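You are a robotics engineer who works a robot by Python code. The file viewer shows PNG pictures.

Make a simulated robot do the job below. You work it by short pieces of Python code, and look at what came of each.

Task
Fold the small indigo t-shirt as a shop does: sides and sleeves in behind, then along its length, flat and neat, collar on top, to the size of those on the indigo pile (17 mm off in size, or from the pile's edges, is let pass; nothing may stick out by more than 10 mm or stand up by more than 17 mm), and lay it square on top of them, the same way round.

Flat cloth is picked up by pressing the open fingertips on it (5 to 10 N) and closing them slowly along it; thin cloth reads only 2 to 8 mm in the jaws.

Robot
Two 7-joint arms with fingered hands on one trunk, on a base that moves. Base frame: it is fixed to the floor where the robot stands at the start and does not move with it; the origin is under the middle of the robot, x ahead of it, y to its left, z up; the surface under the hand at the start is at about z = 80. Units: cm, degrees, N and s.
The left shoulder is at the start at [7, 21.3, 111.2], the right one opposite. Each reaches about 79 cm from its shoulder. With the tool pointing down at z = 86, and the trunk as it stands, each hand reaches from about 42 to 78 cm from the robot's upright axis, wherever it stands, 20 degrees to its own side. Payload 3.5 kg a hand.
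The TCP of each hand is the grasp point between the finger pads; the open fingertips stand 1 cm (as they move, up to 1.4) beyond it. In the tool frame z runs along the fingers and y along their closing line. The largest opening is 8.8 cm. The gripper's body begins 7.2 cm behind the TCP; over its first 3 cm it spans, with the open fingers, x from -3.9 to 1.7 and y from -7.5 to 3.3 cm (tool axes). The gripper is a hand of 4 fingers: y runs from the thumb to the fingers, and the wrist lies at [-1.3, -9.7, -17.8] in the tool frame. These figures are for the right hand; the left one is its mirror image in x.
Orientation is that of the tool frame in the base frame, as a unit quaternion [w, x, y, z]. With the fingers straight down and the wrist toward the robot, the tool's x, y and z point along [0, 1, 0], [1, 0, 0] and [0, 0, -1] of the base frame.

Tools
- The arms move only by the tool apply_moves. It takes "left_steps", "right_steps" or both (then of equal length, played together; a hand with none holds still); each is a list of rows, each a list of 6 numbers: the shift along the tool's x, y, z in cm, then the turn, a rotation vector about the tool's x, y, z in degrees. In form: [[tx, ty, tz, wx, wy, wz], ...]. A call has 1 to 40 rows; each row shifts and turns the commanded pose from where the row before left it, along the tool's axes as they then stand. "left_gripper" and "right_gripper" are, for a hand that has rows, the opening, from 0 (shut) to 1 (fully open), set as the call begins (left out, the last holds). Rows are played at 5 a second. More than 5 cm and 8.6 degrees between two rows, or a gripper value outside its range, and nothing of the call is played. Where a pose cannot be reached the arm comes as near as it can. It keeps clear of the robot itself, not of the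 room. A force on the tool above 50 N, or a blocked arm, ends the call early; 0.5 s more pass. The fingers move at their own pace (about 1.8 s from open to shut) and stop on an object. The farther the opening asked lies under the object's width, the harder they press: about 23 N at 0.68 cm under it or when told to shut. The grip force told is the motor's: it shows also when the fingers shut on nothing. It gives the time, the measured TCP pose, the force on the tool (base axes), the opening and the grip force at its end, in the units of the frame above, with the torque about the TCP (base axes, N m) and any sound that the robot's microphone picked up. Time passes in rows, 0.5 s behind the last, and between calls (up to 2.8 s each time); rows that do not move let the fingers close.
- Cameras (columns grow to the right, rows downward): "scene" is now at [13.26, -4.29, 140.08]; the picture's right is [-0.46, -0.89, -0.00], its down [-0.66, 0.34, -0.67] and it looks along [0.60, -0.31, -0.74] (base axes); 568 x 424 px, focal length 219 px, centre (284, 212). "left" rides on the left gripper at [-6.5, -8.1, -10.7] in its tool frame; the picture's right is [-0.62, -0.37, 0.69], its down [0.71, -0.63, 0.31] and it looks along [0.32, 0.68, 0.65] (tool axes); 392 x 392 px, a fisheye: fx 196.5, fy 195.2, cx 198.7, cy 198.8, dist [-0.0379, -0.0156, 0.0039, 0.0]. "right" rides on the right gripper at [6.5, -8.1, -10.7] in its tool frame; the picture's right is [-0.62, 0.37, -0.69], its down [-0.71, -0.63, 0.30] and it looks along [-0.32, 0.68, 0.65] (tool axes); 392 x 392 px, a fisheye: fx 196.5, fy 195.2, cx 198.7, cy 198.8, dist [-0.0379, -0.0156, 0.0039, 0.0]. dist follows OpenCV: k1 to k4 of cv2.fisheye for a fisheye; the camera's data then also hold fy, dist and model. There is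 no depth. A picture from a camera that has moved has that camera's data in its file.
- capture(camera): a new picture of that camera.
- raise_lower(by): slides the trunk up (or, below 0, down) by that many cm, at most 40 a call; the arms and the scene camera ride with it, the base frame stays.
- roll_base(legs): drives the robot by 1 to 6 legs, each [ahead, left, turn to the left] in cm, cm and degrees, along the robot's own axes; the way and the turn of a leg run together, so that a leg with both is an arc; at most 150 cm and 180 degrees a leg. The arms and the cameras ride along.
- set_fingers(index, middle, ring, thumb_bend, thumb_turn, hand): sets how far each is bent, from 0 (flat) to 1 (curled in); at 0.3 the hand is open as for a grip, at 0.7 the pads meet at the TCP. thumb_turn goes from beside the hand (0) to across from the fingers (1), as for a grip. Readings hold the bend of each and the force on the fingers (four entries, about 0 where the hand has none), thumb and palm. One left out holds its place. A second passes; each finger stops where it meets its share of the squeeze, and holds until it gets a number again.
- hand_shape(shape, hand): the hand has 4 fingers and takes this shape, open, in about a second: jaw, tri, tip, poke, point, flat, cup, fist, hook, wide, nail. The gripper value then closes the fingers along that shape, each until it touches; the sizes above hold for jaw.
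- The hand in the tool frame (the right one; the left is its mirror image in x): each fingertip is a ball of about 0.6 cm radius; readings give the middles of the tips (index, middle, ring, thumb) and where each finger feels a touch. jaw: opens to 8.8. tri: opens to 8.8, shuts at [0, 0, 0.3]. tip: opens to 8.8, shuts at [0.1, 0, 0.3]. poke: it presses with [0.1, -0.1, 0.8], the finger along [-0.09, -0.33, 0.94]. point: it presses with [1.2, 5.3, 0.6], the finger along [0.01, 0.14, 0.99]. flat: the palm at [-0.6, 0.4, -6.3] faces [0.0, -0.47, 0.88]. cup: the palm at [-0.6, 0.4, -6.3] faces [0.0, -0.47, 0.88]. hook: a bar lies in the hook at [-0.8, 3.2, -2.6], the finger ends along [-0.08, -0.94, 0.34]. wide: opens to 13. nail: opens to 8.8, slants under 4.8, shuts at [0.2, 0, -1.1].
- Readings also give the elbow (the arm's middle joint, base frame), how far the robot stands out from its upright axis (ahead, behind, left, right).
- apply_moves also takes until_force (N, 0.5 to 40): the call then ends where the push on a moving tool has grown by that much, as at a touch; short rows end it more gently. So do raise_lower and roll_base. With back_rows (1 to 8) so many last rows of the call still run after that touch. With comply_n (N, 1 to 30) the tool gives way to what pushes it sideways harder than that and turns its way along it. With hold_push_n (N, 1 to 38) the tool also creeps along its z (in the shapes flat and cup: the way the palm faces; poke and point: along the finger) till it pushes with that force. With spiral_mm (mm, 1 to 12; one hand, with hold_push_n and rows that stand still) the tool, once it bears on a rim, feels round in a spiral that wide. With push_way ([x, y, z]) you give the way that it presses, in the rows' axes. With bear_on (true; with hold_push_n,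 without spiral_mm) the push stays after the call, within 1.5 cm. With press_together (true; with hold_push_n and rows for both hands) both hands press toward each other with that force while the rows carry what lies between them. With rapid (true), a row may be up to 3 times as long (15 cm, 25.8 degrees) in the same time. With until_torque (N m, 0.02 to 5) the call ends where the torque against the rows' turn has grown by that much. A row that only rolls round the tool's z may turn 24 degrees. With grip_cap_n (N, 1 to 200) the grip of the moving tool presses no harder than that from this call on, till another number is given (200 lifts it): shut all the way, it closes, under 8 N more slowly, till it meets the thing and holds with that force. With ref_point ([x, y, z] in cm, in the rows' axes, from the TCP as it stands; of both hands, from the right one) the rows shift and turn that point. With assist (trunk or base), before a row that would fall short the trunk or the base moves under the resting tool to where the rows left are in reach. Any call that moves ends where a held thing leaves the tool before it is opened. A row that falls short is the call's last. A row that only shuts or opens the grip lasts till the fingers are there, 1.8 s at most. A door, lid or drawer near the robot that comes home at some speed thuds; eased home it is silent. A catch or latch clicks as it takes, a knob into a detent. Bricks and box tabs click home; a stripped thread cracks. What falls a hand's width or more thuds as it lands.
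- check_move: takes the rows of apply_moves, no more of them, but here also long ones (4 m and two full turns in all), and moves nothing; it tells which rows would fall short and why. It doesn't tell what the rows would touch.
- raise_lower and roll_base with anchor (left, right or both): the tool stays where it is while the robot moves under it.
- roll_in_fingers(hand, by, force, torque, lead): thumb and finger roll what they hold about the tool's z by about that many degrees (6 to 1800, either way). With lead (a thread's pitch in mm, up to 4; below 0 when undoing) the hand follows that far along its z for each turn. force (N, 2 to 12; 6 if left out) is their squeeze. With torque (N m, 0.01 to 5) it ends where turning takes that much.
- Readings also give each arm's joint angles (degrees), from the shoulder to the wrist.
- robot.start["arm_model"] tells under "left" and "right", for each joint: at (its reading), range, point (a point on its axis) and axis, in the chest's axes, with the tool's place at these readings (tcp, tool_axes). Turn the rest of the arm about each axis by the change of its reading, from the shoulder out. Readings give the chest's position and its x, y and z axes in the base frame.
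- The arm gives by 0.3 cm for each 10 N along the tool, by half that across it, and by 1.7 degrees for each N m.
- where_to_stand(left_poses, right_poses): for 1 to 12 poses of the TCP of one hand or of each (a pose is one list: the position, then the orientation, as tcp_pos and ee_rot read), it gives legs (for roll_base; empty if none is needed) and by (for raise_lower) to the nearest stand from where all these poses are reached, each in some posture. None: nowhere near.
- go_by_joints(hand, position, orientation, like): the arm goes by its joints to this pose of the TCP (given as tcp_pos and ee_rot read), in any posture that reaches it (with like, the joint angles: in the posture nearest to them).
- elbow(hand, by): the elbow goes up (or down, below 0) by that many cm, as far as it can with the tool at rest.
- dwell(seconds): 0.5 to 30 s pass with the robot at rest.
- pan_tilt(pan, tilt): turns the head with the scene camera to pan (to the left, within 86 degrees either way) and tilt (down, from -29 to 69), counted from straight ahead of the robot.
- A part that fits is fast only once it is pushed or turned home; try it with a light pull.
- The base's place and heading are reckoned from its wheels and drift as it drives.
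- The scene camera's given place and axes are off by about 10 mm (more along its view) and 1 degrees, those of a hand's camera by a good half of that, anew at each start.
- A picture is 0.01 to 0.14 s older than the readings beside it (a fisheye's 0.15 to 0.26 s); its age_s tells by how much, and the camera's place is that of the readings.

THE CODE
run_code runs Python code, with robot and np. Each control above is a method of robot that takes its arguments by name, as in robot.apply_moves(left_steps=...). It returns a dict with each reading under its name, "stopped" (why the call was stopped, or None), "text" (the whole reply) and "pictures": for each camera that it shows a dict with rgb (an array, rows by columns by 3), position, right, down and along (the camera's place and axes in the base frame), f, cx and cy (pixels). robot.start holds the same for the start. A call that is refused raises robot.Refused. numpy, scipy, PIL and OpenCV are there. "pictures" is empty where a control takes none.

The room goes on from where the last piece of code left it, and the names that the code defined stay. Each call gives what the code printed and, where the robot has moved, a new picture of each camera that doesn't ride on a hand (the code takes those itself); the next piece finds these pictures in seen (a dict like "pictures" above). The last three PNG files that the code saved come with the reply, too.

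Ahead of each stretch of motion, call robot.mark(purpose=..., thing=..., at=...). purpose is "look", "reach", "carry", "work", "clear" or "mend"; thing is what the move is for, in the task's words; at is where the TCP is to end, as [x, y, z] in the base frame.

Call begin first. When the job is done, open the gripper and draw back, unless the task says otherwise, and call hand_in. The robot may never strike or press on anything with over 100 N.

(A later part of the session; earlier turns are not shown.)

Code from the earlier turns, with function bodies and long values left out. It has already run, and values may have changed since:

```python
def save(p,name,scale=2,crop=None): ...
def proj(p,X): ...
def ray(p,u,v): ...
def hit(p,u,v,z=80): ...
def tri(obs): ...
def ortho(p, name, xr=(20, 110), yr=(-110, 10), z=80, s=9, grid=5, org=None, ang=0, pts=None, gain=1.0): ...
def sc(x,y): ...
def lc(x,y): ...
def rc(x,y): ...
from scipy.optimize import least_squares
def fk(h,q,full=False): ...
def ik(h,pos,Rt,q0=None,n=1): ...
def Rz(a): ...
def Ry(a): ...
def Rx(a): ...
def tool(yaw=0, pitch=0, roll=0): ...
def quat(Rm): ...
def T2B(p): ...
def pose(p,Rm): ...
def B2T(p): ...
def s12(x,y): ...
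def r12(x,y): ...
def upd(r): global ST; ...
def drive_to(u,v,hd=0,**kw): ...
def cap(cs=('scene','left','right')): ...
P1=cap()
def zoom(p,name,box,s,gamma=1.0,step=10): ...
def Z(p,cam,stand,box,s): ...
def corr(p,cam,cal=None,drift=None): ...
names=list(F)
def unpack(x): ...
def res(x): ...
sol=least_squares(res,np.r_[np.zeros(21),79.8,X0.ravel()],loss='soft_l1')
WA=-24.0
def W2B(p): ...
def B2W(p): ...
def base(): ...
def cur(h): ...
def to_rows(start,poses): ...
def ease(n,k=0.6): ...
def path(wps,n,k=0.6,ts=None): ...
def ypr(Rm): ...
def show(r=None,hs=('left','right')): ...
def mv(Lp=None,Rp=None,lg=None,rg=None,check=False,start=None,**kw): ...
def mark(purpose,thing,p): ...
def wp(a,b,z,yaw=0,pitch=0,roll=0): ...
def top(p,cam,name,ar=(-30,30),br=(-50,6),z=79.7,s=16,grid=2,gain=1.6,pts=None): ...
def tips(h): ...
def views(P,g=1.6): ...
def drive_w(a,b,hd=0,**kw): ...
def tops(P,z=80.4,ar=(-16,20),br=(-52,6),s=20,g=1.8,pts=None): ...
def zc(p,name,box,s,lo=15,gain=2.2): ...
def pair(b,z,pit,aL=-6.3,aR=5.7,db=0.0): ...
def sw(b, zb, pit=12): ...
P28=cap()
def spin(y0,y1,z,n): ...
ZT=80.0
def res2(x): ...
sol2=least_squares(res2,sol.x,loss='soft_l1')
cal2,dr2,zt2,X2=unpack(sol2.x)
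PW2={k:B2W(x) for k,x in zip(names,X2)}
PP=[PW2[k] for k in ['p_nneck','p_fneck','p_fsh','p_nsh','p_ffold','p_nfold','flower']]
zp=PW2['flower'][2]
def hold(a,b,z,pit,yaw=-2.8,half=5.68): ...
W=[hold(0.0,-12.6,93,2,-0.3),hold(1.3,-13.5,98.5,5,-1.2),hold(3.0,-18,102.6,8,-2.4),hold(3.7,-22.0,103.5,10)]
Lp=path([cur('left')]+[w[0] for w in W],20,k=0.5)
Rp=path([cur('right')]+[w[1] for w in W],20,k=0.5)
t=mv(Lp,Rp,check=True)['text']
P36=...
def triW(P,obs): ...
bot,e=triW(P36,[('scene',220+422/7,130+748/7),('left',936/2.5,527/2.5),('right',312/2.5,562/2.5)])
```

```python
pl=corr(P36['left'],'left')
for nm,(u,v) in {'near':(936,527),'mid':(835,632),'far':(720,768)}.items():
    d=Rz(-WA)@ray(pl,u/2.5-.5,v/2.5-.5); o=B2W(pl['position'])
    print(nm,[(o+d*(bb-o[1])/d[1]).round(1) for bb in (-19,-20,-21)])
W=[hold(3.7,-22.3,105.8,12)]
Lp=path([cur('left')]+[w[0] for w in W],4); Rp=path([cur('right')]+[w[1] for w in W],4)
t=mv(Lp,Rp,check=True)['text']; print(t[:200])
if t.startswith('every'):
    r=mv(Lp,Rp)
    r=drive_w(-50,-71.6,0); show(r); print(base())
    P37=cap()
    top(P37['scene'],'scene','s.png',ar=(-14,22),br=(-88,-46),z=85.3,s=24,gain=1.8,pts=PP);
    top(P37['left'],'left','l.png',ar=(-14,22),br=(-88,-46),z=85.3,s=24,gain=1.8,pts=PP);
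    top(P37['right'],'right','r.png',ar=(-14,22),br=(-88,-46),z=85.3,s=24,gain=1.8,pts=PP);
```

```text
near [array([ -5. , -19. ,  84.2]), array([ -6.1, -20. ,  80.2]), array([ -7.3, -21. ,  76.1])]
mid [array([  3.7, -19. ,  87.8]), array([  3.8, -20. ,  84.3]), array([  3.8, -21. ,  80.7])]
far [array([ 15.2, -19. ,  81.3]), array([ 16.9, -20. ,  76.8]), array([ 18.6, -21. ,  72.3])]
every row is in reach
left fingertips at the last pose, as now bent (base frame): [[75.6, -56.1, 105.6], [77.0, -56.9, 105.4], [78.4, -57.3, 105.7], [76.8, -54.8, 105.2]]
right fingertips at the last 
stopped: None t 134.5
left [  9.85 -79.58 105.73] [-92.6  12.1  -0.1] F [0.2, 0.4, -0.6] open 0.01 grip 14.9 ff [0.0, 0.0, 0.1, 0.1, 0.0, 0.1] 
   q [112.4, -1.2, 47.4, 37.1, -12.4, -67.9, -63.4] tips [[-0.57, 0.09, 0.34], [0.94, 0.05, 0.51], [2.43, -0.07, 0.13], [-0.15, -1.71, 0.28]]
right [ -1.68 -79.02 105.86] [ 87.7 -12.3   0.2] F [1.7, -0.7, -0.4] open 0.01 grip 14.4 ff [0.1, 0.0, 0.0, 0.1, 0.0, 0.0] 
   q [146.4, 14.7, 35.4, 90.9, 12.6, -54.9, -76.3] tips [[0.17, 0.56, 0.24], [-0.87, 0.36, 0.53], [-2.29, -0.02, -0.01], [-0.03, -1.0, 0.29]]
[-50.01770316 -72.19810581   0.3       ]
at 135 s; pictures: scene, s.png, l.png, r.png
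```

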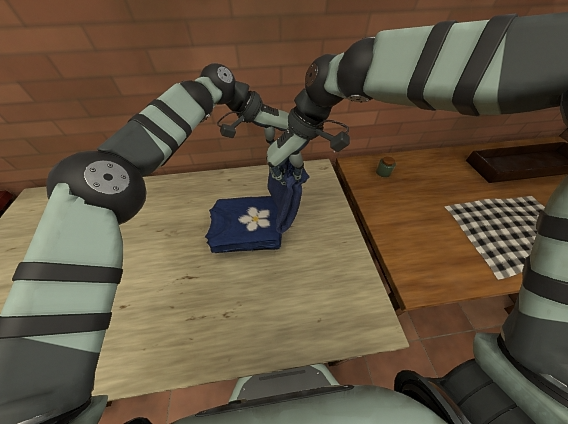

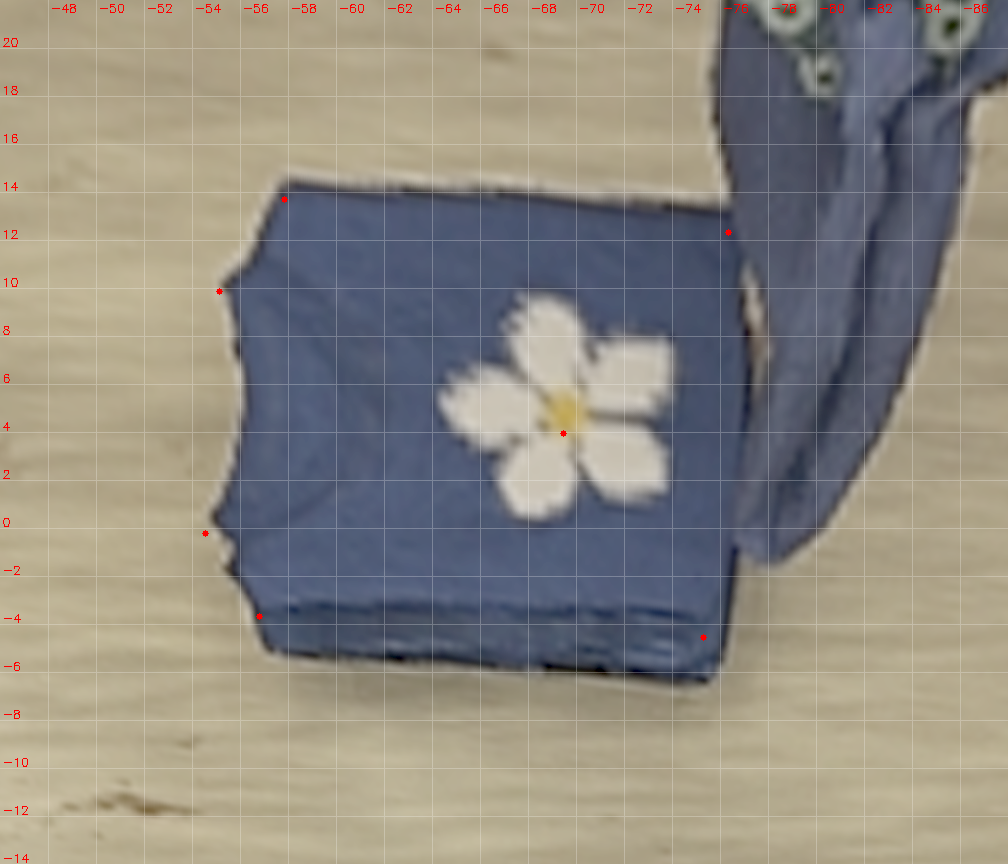

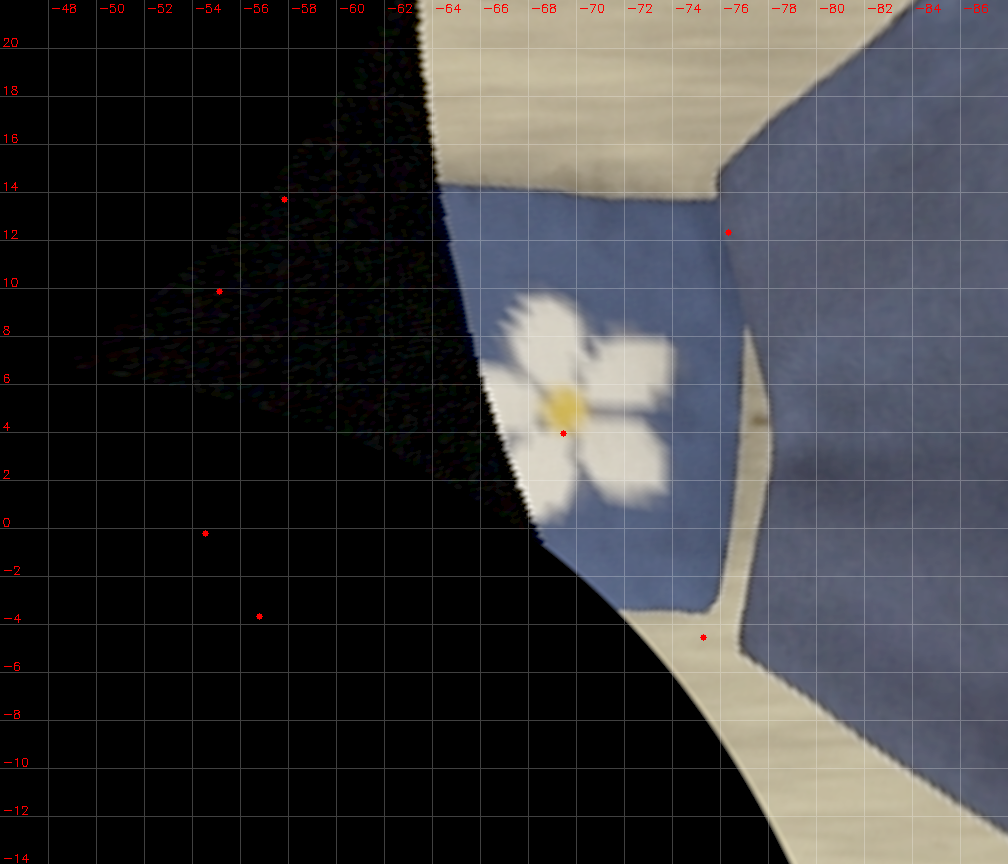

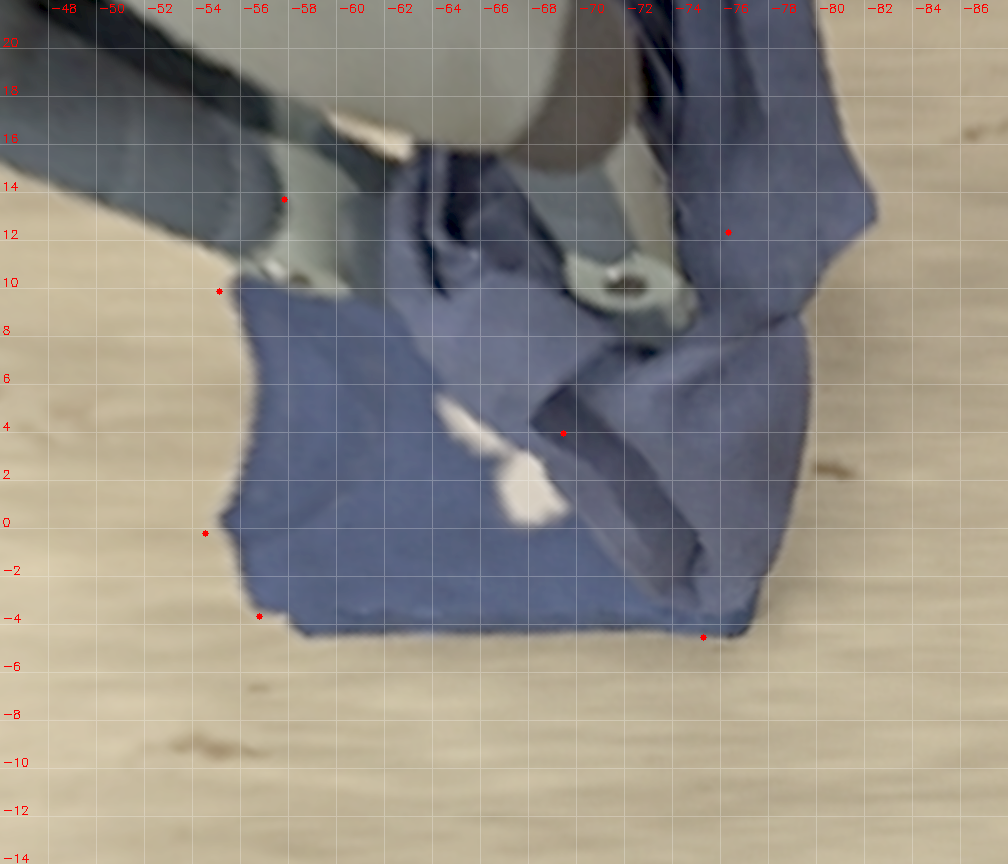

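```python
YP=-2.2
mark('carry','folded t-shirt onto the indigo pile',[10.8,-62.3,89.5])
W=[hold(4.35,-80.0,102.7,12,YP),hold(4.45,-76.5,102.0,13,YP),hold(4.7,-71.3,100.2,16,YP),hold(4.95,-66,95.8,20,YP),hold(5.05,-63.4,91.8,23,YP),hold(5.1,-62.6,90.2,24,YP)]
Lp=path([cur('left')]+[w[0] for w in W],26,k=0.4); Rp=path([cur('right')]+[w[1] for w in W],26,k=0.4)
t=mv(Lp,Rp,check=True)['text']; print(t[:300])
if t.startswith('every'):
    r=mv(Lp,Rp); show(r)
    P38=cap()
    PQ=[(0.5,-54.9),(10.4,-55.3),(14.4,-57.9),(-3.2,-57),(13.5,-76.6),(-3.6,-75.9),(4.9,-76.9)]
    tops(P38,z=86.5,ar=(-12,22),br=(-84,-48),s=26,g=1.9,pts=PQ)
```

```text
every row is in reach
left fingertips at the last pose, as now bent (base frame): [[60.4, -93.5, 90.0], [61.8, -94.3, 89.8], [63.2, -94.6, 90.1], [61.6, -92.2, 89.3]]
right fingertips at the last pose, as now bent (base frame): [[51.1, -88.1, 89.6], [51.8, -88.8, 89.5], [53.1, -89.6, 90.2], [50.5, -
stopped: None t 141.4
left [ 10.69 -62.78  90.21] [-92.5  24.    0.2] F [0.9, -0.2, -0.3] open 0.01 grip 15.0 ff [0.0, 0.1, 0.0, 0.0, 0.1, 0.1] 
   q [93.2, 22.1, 46.8, 43.2, -28.9, -67.3, -77.7] tips [[-0.57, 0.09, 0.34], [0.94, 0.05, 0.51], [2.43, -0.07, 0.13], [-0.21, -1.65, 0.29]]
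right [ -0.4  -62.38  90.09] [ 87.6 -24.3  -0.2] F [0.7, 0.5, 0.6] open 0.01 grip 15.1 ff [0.0, 0.0, 0.1, 0.0, 0.0, 0.0] 
   q [122.7, -20.0, 35.9, 65.8, 15.0, -47.6, -65.0] tips [[0.17, 0.56, 0.24], [-0.87, 0.36, 0.53], [-2.29, -0.02, -0.01], [0.01, -1.24, 0.33]]
at 142 s; pictures: scene, s.png, l.png, r.png
```

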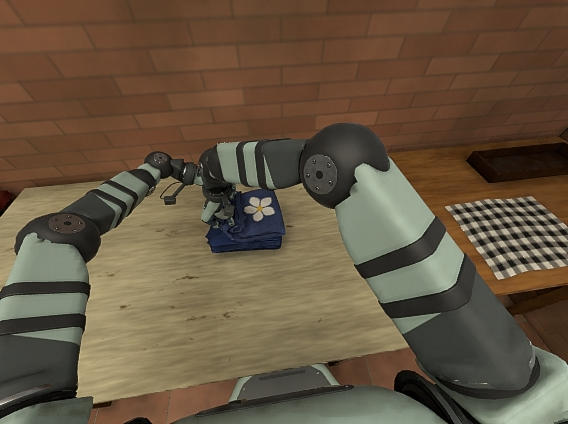

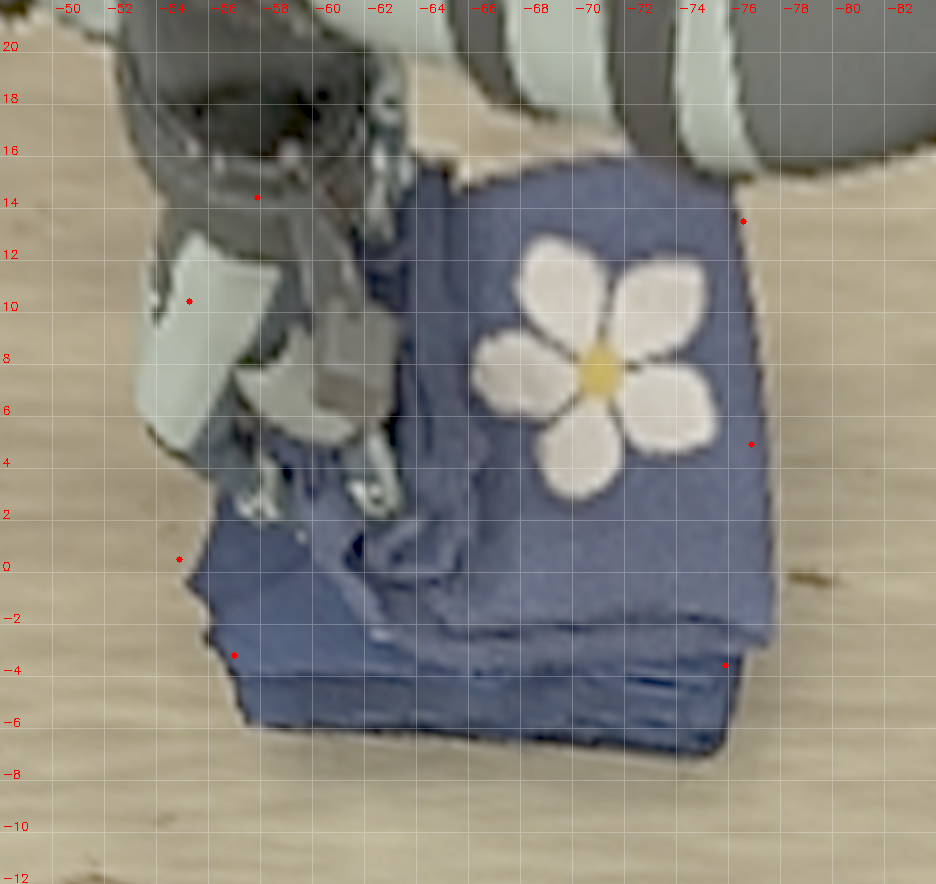

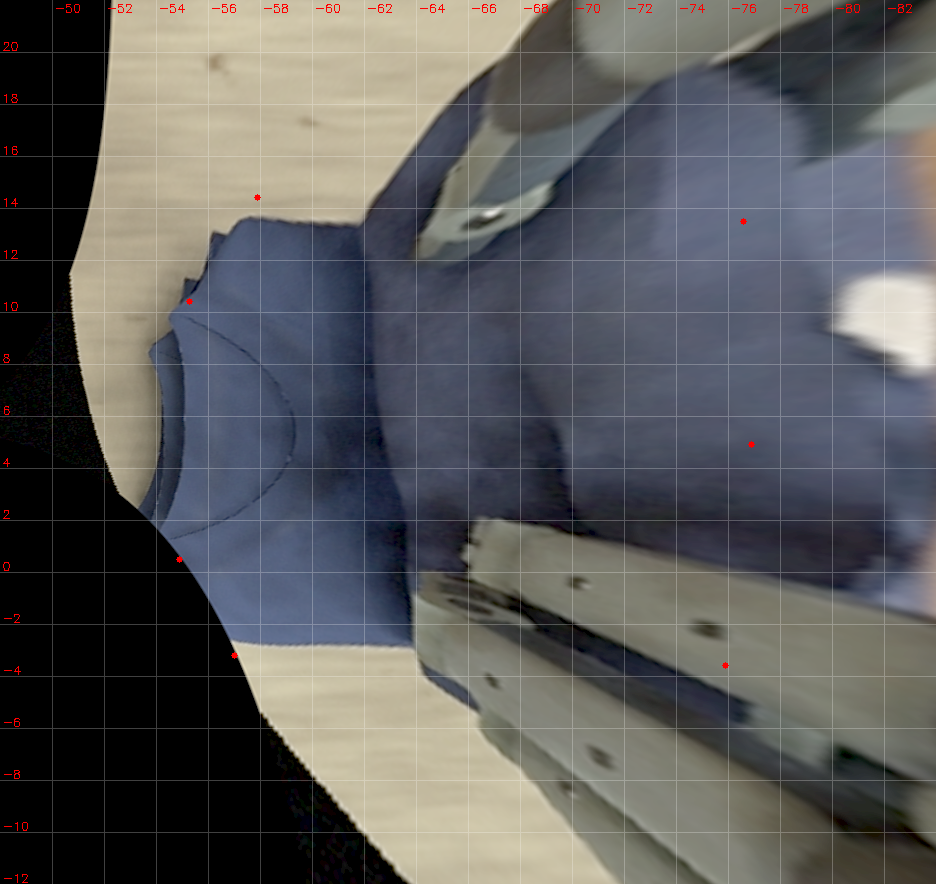

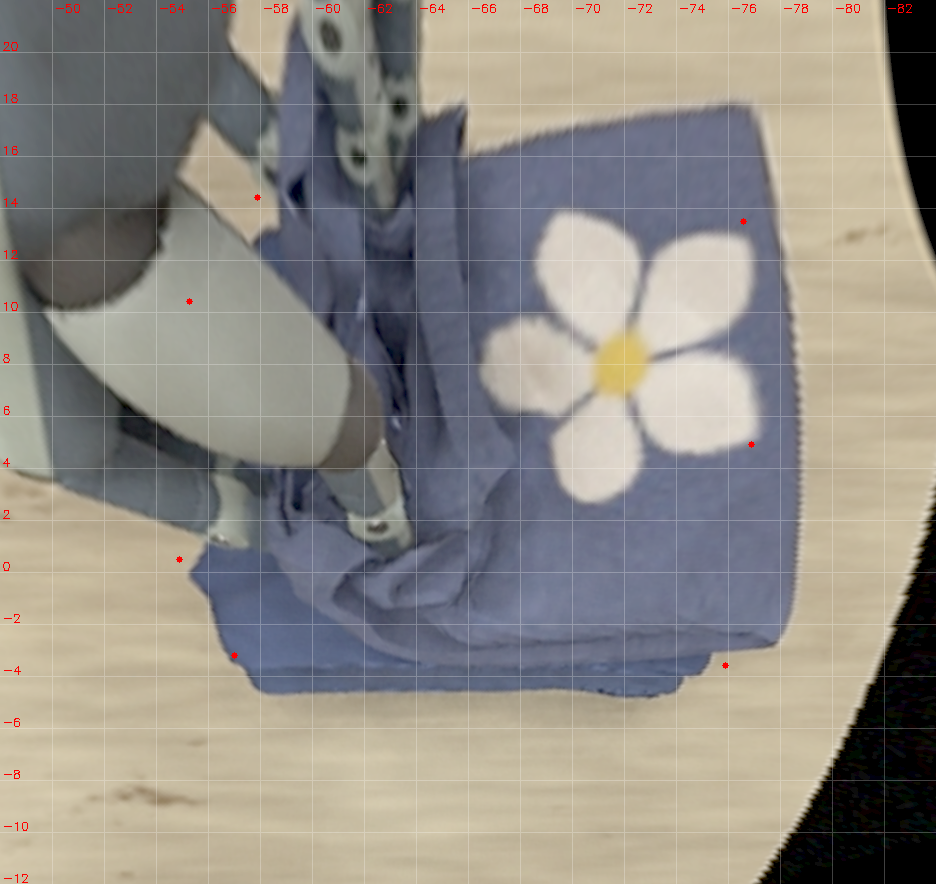

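```python
P38=cap()
zc(P38['right'],'r.png',(0,130,260,392),4,gain=1.9)
zc(P38['left'],'l.png',(130,60,392,392),3,gain=1.9)
zc(P38['scene'],'s.png',(195,170,300,260),10,gain=1.9)
for c in P38: print(c,B2W(corr(P38[c],c)['position']).round(1))
```

```text
scene [-36.  -73.2 139.5]
left [  4.7 -50.5  96.6]
right [ -7.3 -65.2 103.6]
at 142 s; pictures: r.png, l.png, s.png
```

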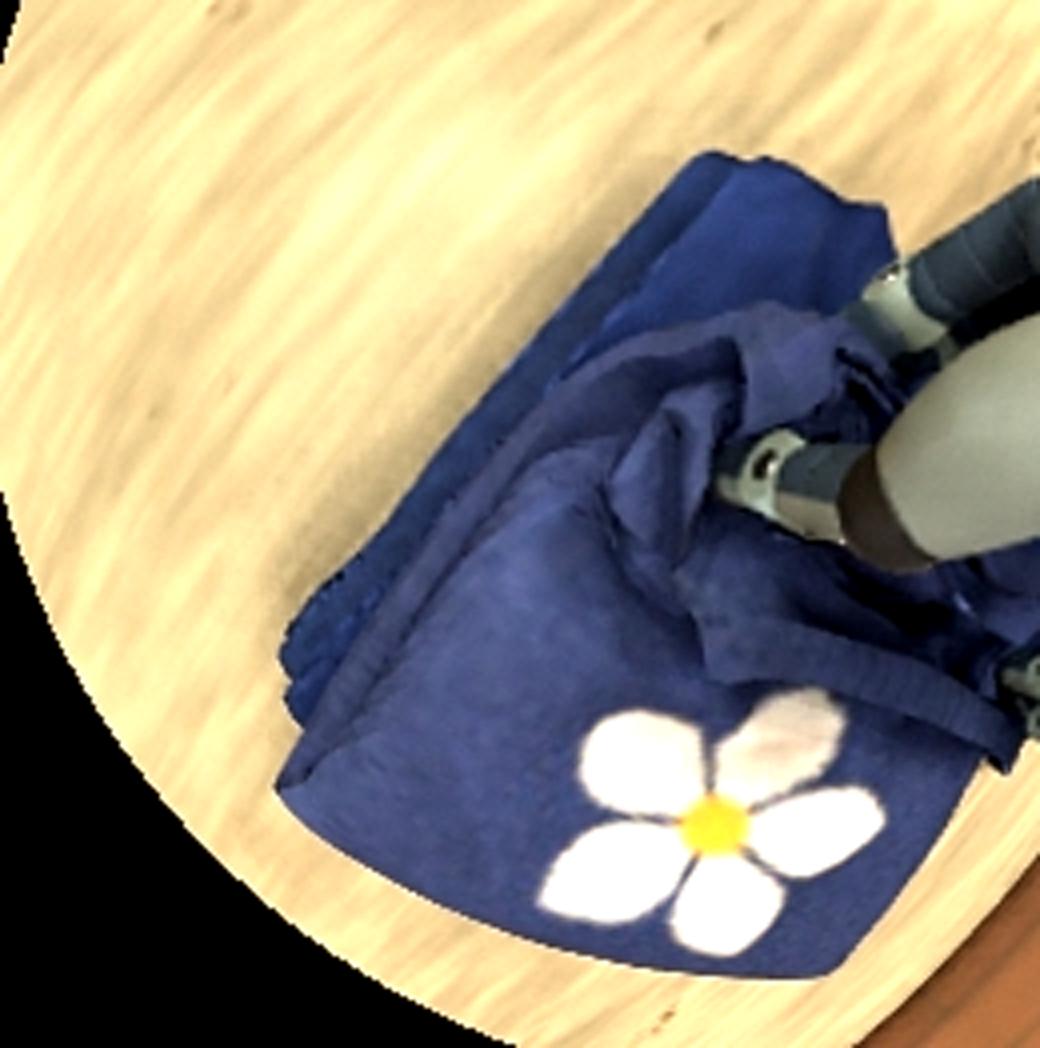

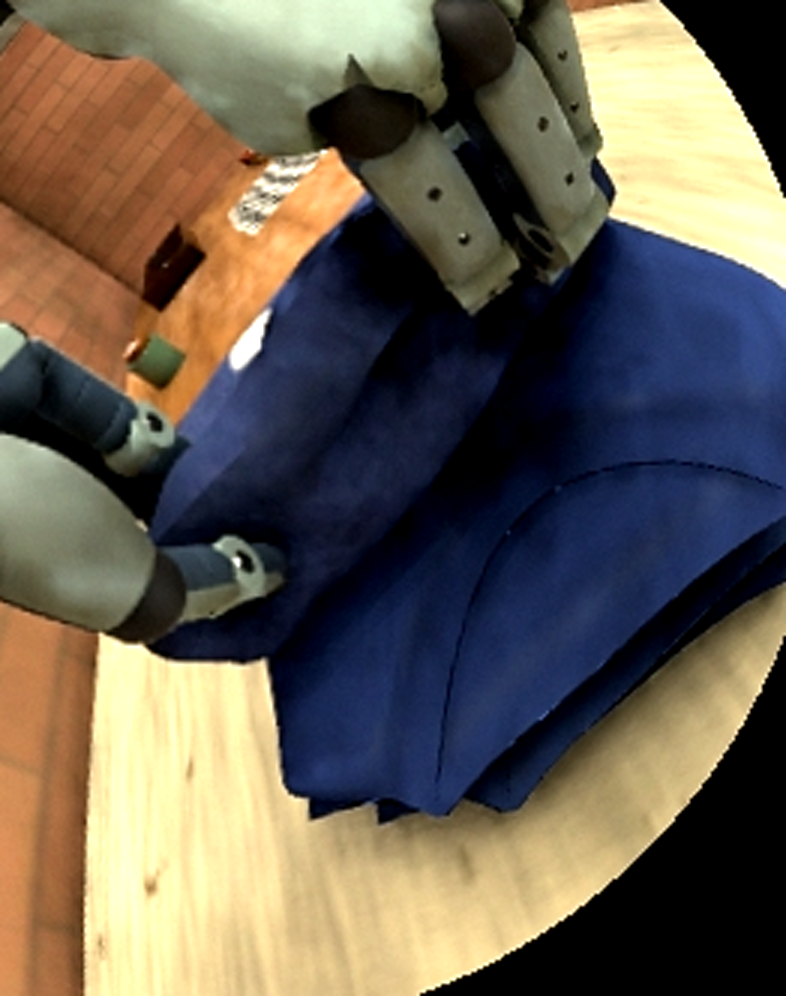

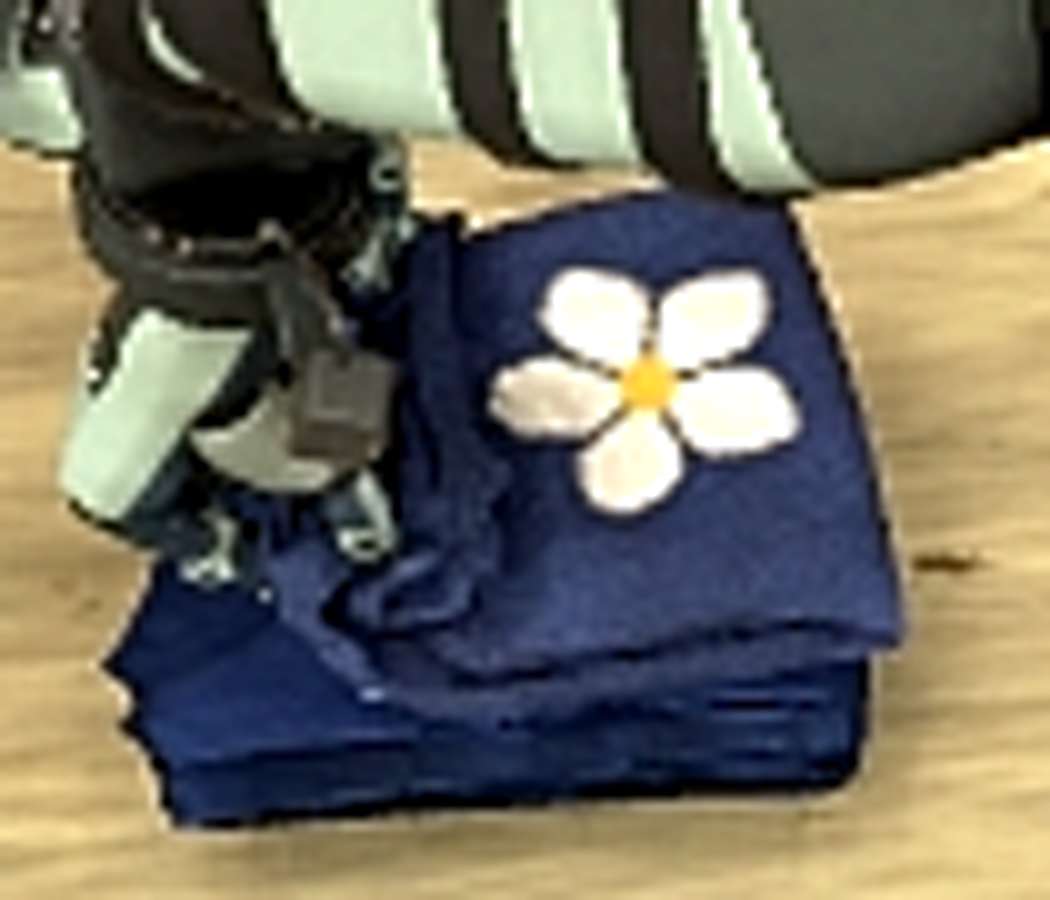

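```python
def S_(x,y): return ('scene',195+x/10,170+y/10)
def R_(x,y): return ('right',x/4,130+y/4)
for k,o in {'flower':[S_(647,384),R_(714,825)],'pet_far_fold':[S_(762,275),R_(728,956)],'pet_near_fold':[S_(797,435),R_(537,904)],'pet_near':[S_(615,515),R_(598,722)],'pet_collar':[S_(487,402),R_(824,693)],'pet_far':[S_(560,272),R_(886,815)],
 'near corner':[S_(903,640),R_(274,790)],'collar pt':[S_(510,485),R_(708,678)],'pile npt':[S_(105,665),R_(884,204)],'pile nbot':[S_(172,825),R_(703,152)],'pile nfoldbot':[S_(845,790),R_(282,650)]}.items():
    print(k,*triW(P38,o))
pr=corr(P38['right'],'right')
for z in (87,88,89): print(z,[B2W(hit(pr,x/4-.5,130+y/4-.5,z)).round(1) for x,y in [(830,976),(975,768),(600,958),(400,885)]])
```

```text
flower [  6.3  -71.1   88.25] [array([-0., -0.]), array([-0.1, -0.1])]
pet_far_fold [  9.32 -74.92  89.27] [array([-0.1, -0.1]), array([-0.4, -0.1])]
pet_near_fold [  3.27 -75.35  88.95] [array([-0. , -0.3]), array([-0.6, -0.5])]
pet_near [  1.58 -69.89  88.29] [array([ 0. , -0.1]), array([-0.3, -0.4])]
pet_collar [  6.1  -66.33  88.43] [array([0., 0.]), array([0., 0.])]
pet_far [ 10.96 -68.68  88.58] [array([-0.1, -0.1]), array([-0.5, -0. ])]
near corner [ -2.89 -77.61  86.81] [array([-0.,  0.]), array([0. , 0.1])]
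collar pt [  1.55 -67.19  90.4 ] [array([ 0.1, -0.4]), array([-0.9, -1.1])]
pile npt [ 2.000e-02 -5.493e+01  8.597e+01] [array([-0.1, -0.1]), array([-0.5,  0. ])]
pile nbot [ -4.1  -56.58  83.45] [array([0.4, 0.1]), array([ 1. , -0.5])]
pile nfoldbot [ -4.16 -75.88  81.55] [array([ 0.7, -1.2]), array([-0.8, -3.2])]
87 [array([ 17.4, -76.5,  87. ]), array([ 15.3, -66.2,  87. ]), array([  8. , -78.1,  87. ]), array([  1.3, -78.3,  87. ])]
88 [array([ 15.9, -75.8,  88. ]), array([ 13.9, -66.1,  88. ]), array([  7. , -77.4,  88. ]), array([  0.7, -77.5,  88. ])]
89 [array([ 14.4, -75.1,  89. ]), array([ 12.5, -66.1,  89. ]), array([  6.1, -76.6,  89. ]), array([  0.2, -76.7,  89. ])]
at 142 s; pictures: none, as the robot has not moved
```

```python
Lp=path([cur('left'),wp(10.7,-62.65,89.3,-92.5,24)],5); Rp=path([cur('right'),wp(-0.45,-61.35,89.3,87.5,-24)],5)
t=mv(Lp,Rp,check=True)['text']; print(t[:200])
r=mv(Lp,Rp); show(r)
P39=cap()
top(P39['scene'],'scene','s.png',ar=(-12,22),br=(-84,-48),z=86.5,s=26,gain=1.9,pts=PQ);
top(P39['right'],'right','r.png',ar=(-12,22),br=(-84,-48),z=86.5,s=26,gain=1.9,pts=PQ);
```

```text
every row is in reach
left fingertips at the last pose, as now bent (base frame): [[60.5, -93.4, 89.1], [61.9, -94.2, 88.9], [63.3, -94.5, 89.2], [61.5, -92.2, 88.4]]
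right fingertips at the last pose
stopped: None t 143.2
left [ 10.71 -62.68  89.42] [-92.2  24.   -0.2] F [-0.9, 0.4, 1.9] open 0.01 grip 15.2 ff [0.0, 0.1, 0.1, 0.0, 0.1, 0.0] 
   q [91.8, 21.7, 47.5, 41.6, -28.6, -68.3, -78.0] tips [[-0.57, 0.09, 0.34], [0.94, 0.05, 0.51], [2.43, -0.07, 0.13], [-0.21, -1.65, 0.29]]
right [ -0.53 -61.3   89.31] [ 88.  -23.8   0.3] F [-0.3, 0.3, -0.1] open 0.01 grip 15.7 ff [0.0, 0.0, 0.0, 0.0, 0.0, 0.0] 
   q [119.7, -20.4, 39.2, 62.8, 20.8, -47.4, -68.9] tips [[0.17, 0.56, 0.24], [-0.87, 0.36, 0.53], [-2.29, -0.02, -0.01], [0.01, -1.24, 0.33]]
at 143 s; pictures: scene, s.png, r.png
```

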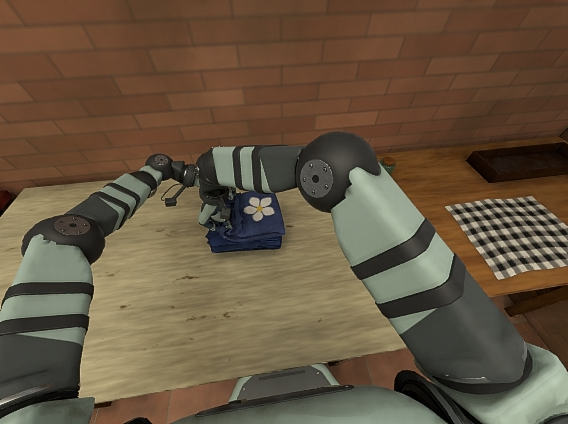

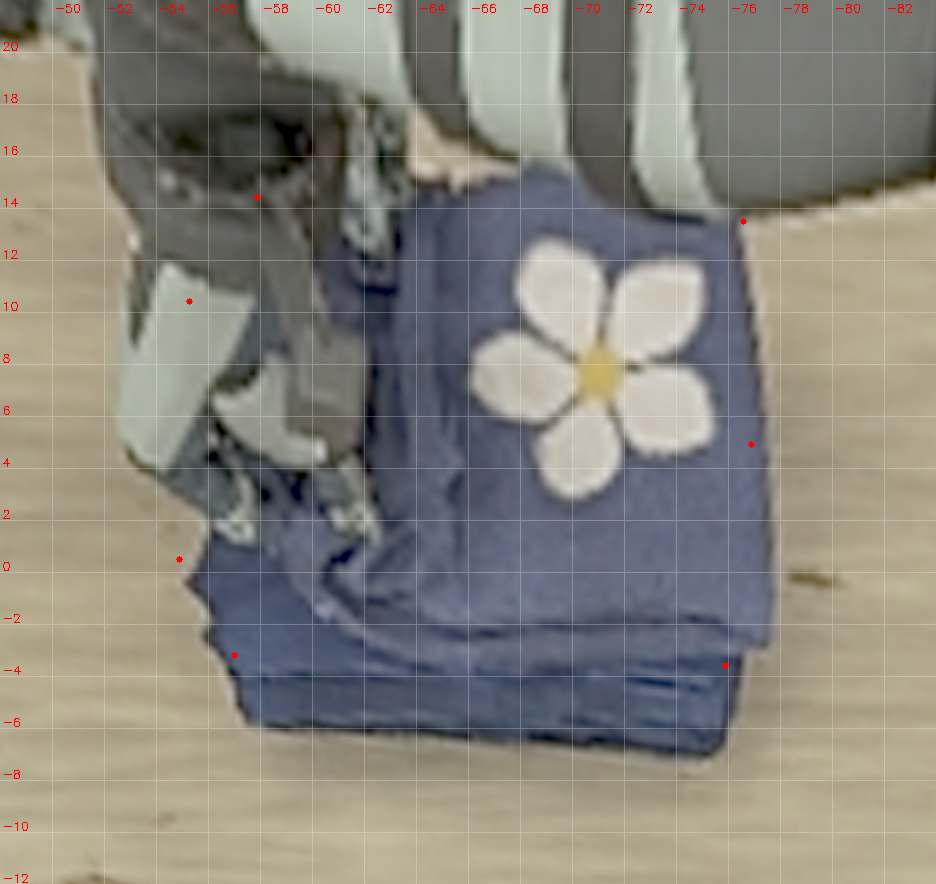

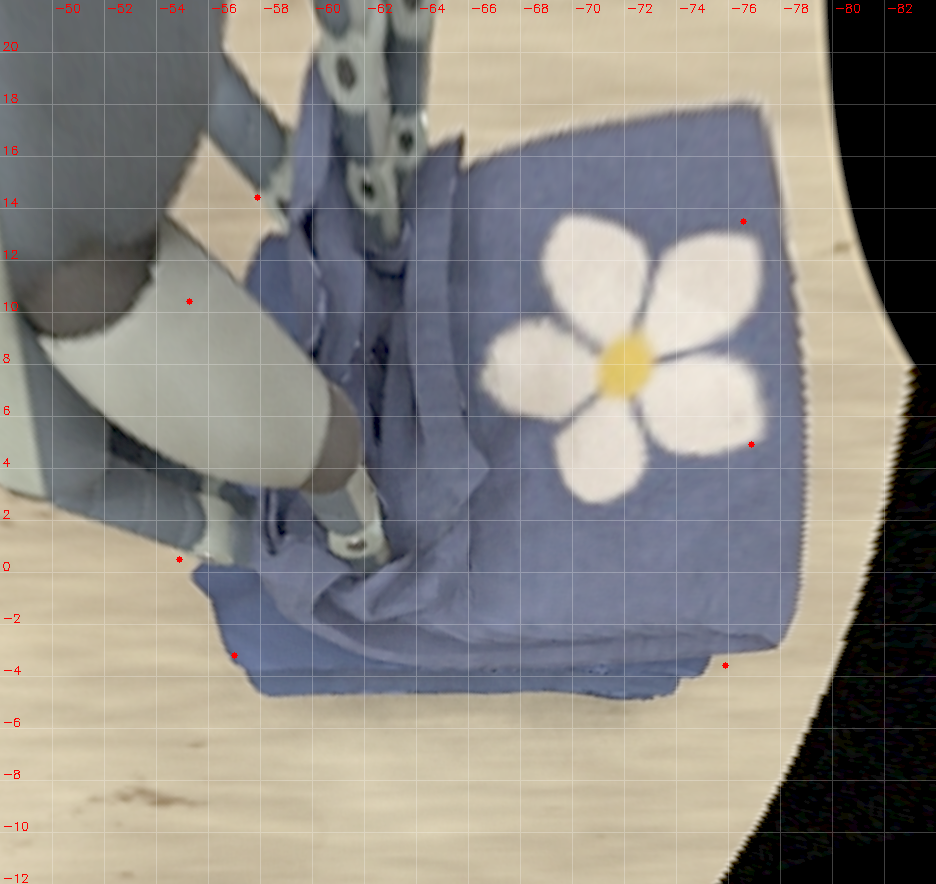

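```python
Rp=path([cur('right'),wp(-0.5,-60.15,89.4,87.5,-24)],4)
t=mv(None,Rp,check=True)['text']; print(t[:200])
r=mv(None,Rp); show(r)
P40=cap()
top(P40['scene'],'scene','s.png',ar=(-12,22),br=(-84,-48),z=86.5,s=26,gain=1.9,pts=PQ);
top(P40['right'],'right','r.png',ar=(-12,22),br=(-84,-48),z=86.5,s=26,gain=1.9,pts=PQ);
```

```text
every row is in reach
right fingertips at the last pose, as now bent (base frame): [[52.1, -86.2, 89.0], [52.7, -86.8, 88.9], [54.0, -87.6, 89.5], [51.4, -87.7, 89.7]]
stopped: None t 144.7
left [ 10.71 -62.66  89.41] [-92.2  24.   -0.2] F [0.5, 0.3, 1.5] open 0.01 grip 14.9 ff [0.1, 0.0, 0.0, 0.0, 0.0, 0.0] 
   q [91.8, 21.7, 47.5, 41.6, -28.6, -68.2, -78.0] tips [[-0.57, 0.09, 0.34], [0.94, 0.05, 0.51], [2.43, -0.07, 0.13], [-0.15, -1.64, 0.31]]
right [ -0.37 -60.11  89.48] [ 87.2 -23.7   0. ] F [-0.5, -0.9, 0.4] open 0.01 grip 15.2 ff [0.1, 0.0, 0.1, 0.0, 0.0, 0.0] 
   q [116.0, -21.1, 46.5, 57.1, 34.4, -46.5, -78.1] tips [[0.17, 0.56, 0.24], [-0.87, 0.36, 0.53], [-2.29, -0.02, -0.01], [0.01, -1.24, 0.33]]
at 145 s; pictures: scene, s.png, r.png
```

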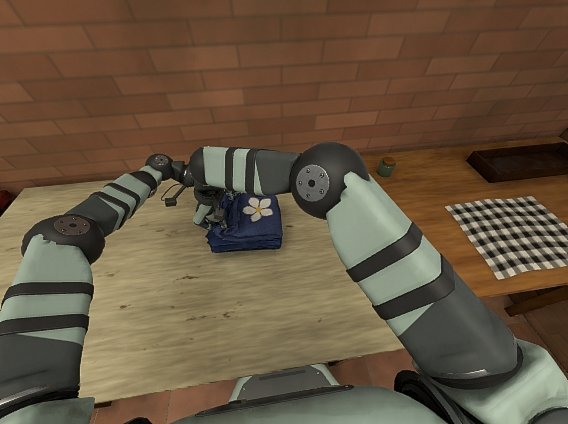

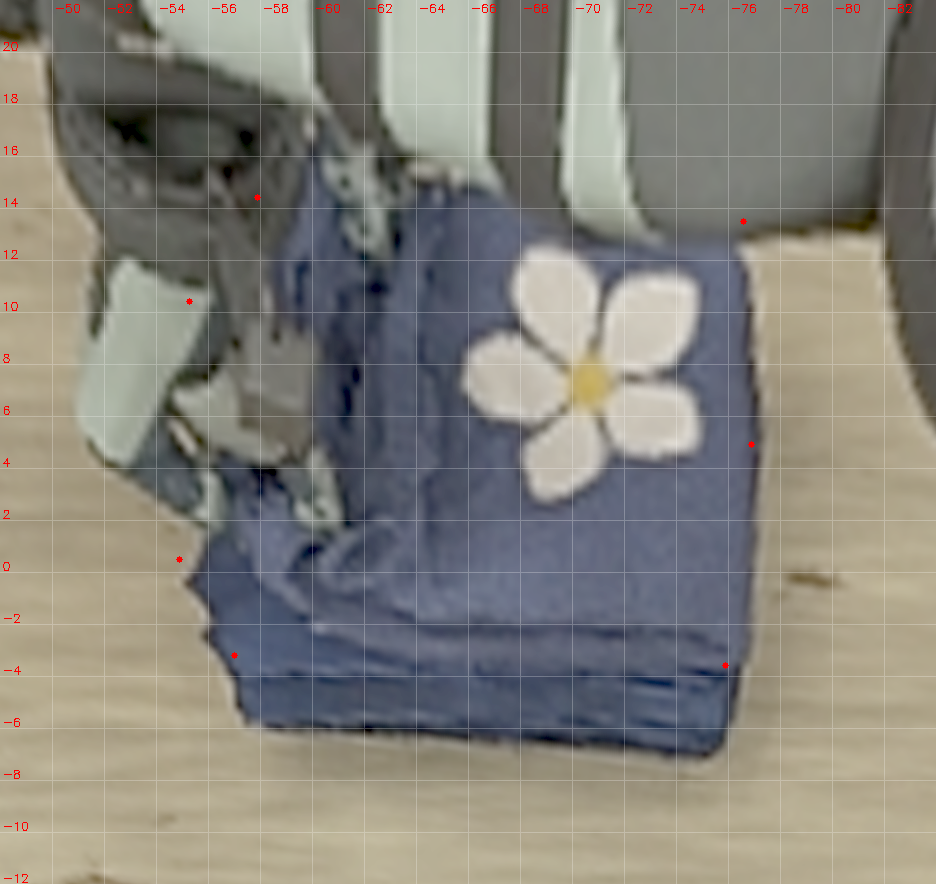

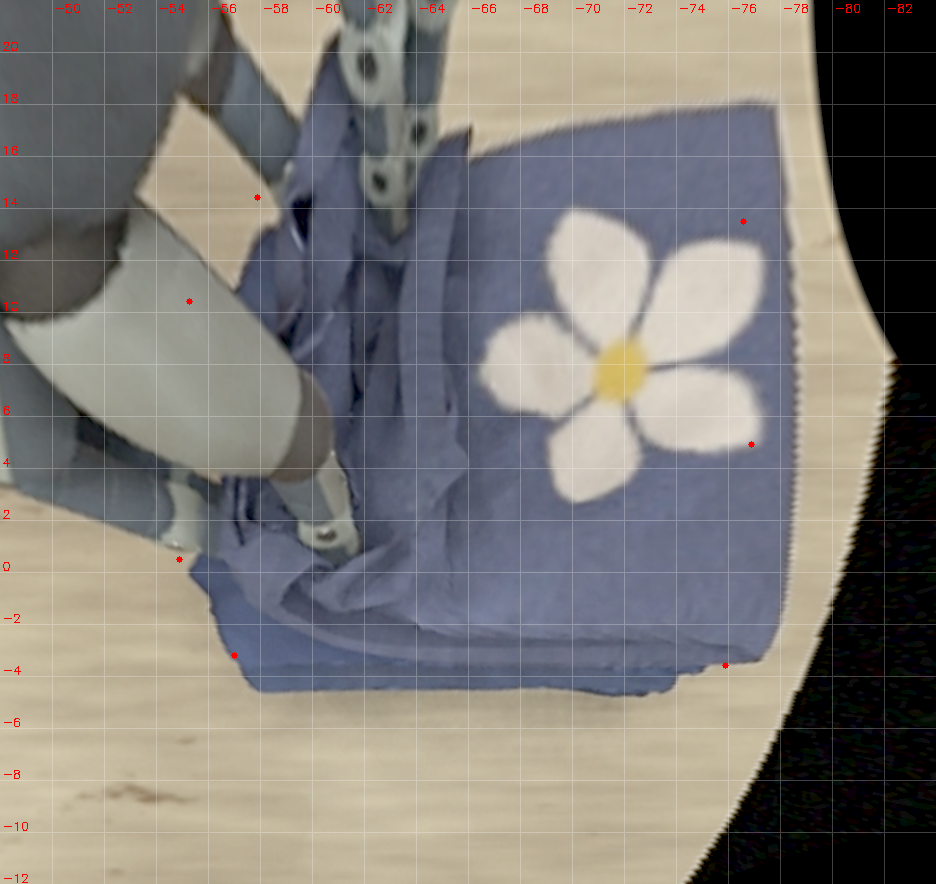

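```python
def tipL(a,b,zb,pit,h):  # left hand, trailing fingers
    Rm=tool(-92.3,pit); return (np.array([a,b,zb+0.6])-Rm@np.array([0,h,0.33]),Rm)
def tipR(a,b,zb,pit,h):  # right hand, trailing thumb
    Rm=tool(87.5,-pit); return (np.array([a,b,zb+0.6])-Rm@np.array([0,-h,0.28]),Rm)
mark('clear','collar end of the t-shirt',[10.7,-59.3,90])
n=7; Lp=[];Rp=[]
for i in range(1,n+1):
    t=i/n; pit=24-36*t; th=min(1,i/6)
    Lp.append(tipL(10.7,-62.9+0.2*t,88.45+0.15*np.sin(np.pi*t),pit,0.1+3.4*th))
    Rp.append(tipR(-0.4,-61.4+0.1*t,89.1-0.55*t,pit,1.24+2.26*th))
t=mv(Lp,Rp,check=True)['text']; print(t[:200])
if t.startswith('every'):
    r=mv(Lp,Rp,lg=0.65,rg=0.65); show(r)
    P41=cap()
    zc(P41['right'],'r.png',(0,100,290,392),3.5,gain=1.9)
    zc(P41['left'],'l.png',(100,40,392,392),3,gain=1.9)
    top(P41['scene'],'scene','s.png',ar=(-12,22),br=(-84,-48),z=87.5,s=26,gain=1.9,pts=PQ);
```

```text
every row is in reach
left fingertips at the last pose, as now bent (base frame): [[62.0, -90.2, 89.7], [63.5, -90.9, 89.5], [64.8, -91.4, 90.0], [63.2, -89.0, 90.1]]
right fingertips at the last pose
stopped: None t 146.8
left [ 10.85 -59.5   90.02] [-92.1 -11.9   0.2] F [0.8, -0.6, -0.6] open 5.64 grip 0.1 ff [0.0, 0.1, 0.0, 0.1, 0.0, 0.1] 
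   q [113.0, 6.2, 14.7, 52.3, -18.8, -60.8, -75.8] tips [[-0.56, 3.44, 0.31], [0.93, 3.54, 0.32], [2.34, 3.51, 0.05], [-0.06, -3.53, 0.23]]
right [ -0.26 -57.93  90.18] [87.4 11.6 -0.1] F [0.8, -0.4, -0.2] open 5.68 grip 0.1 ff [0.1, 0.1, 0.1, 0.0, 0.0, 0.1] 
   q [105.2, 6.5, 61.5, 79.9, 13.9, -22.4, -83.7] tips [[0.53, 3.51, 0.4], [-0.9, 3.43, 0.23], [-2.34, 3.53, 0.05], [0.01, -3.51, 0.22]]
at 147 s; pictures: scene, r.png, l.png, s.png
```

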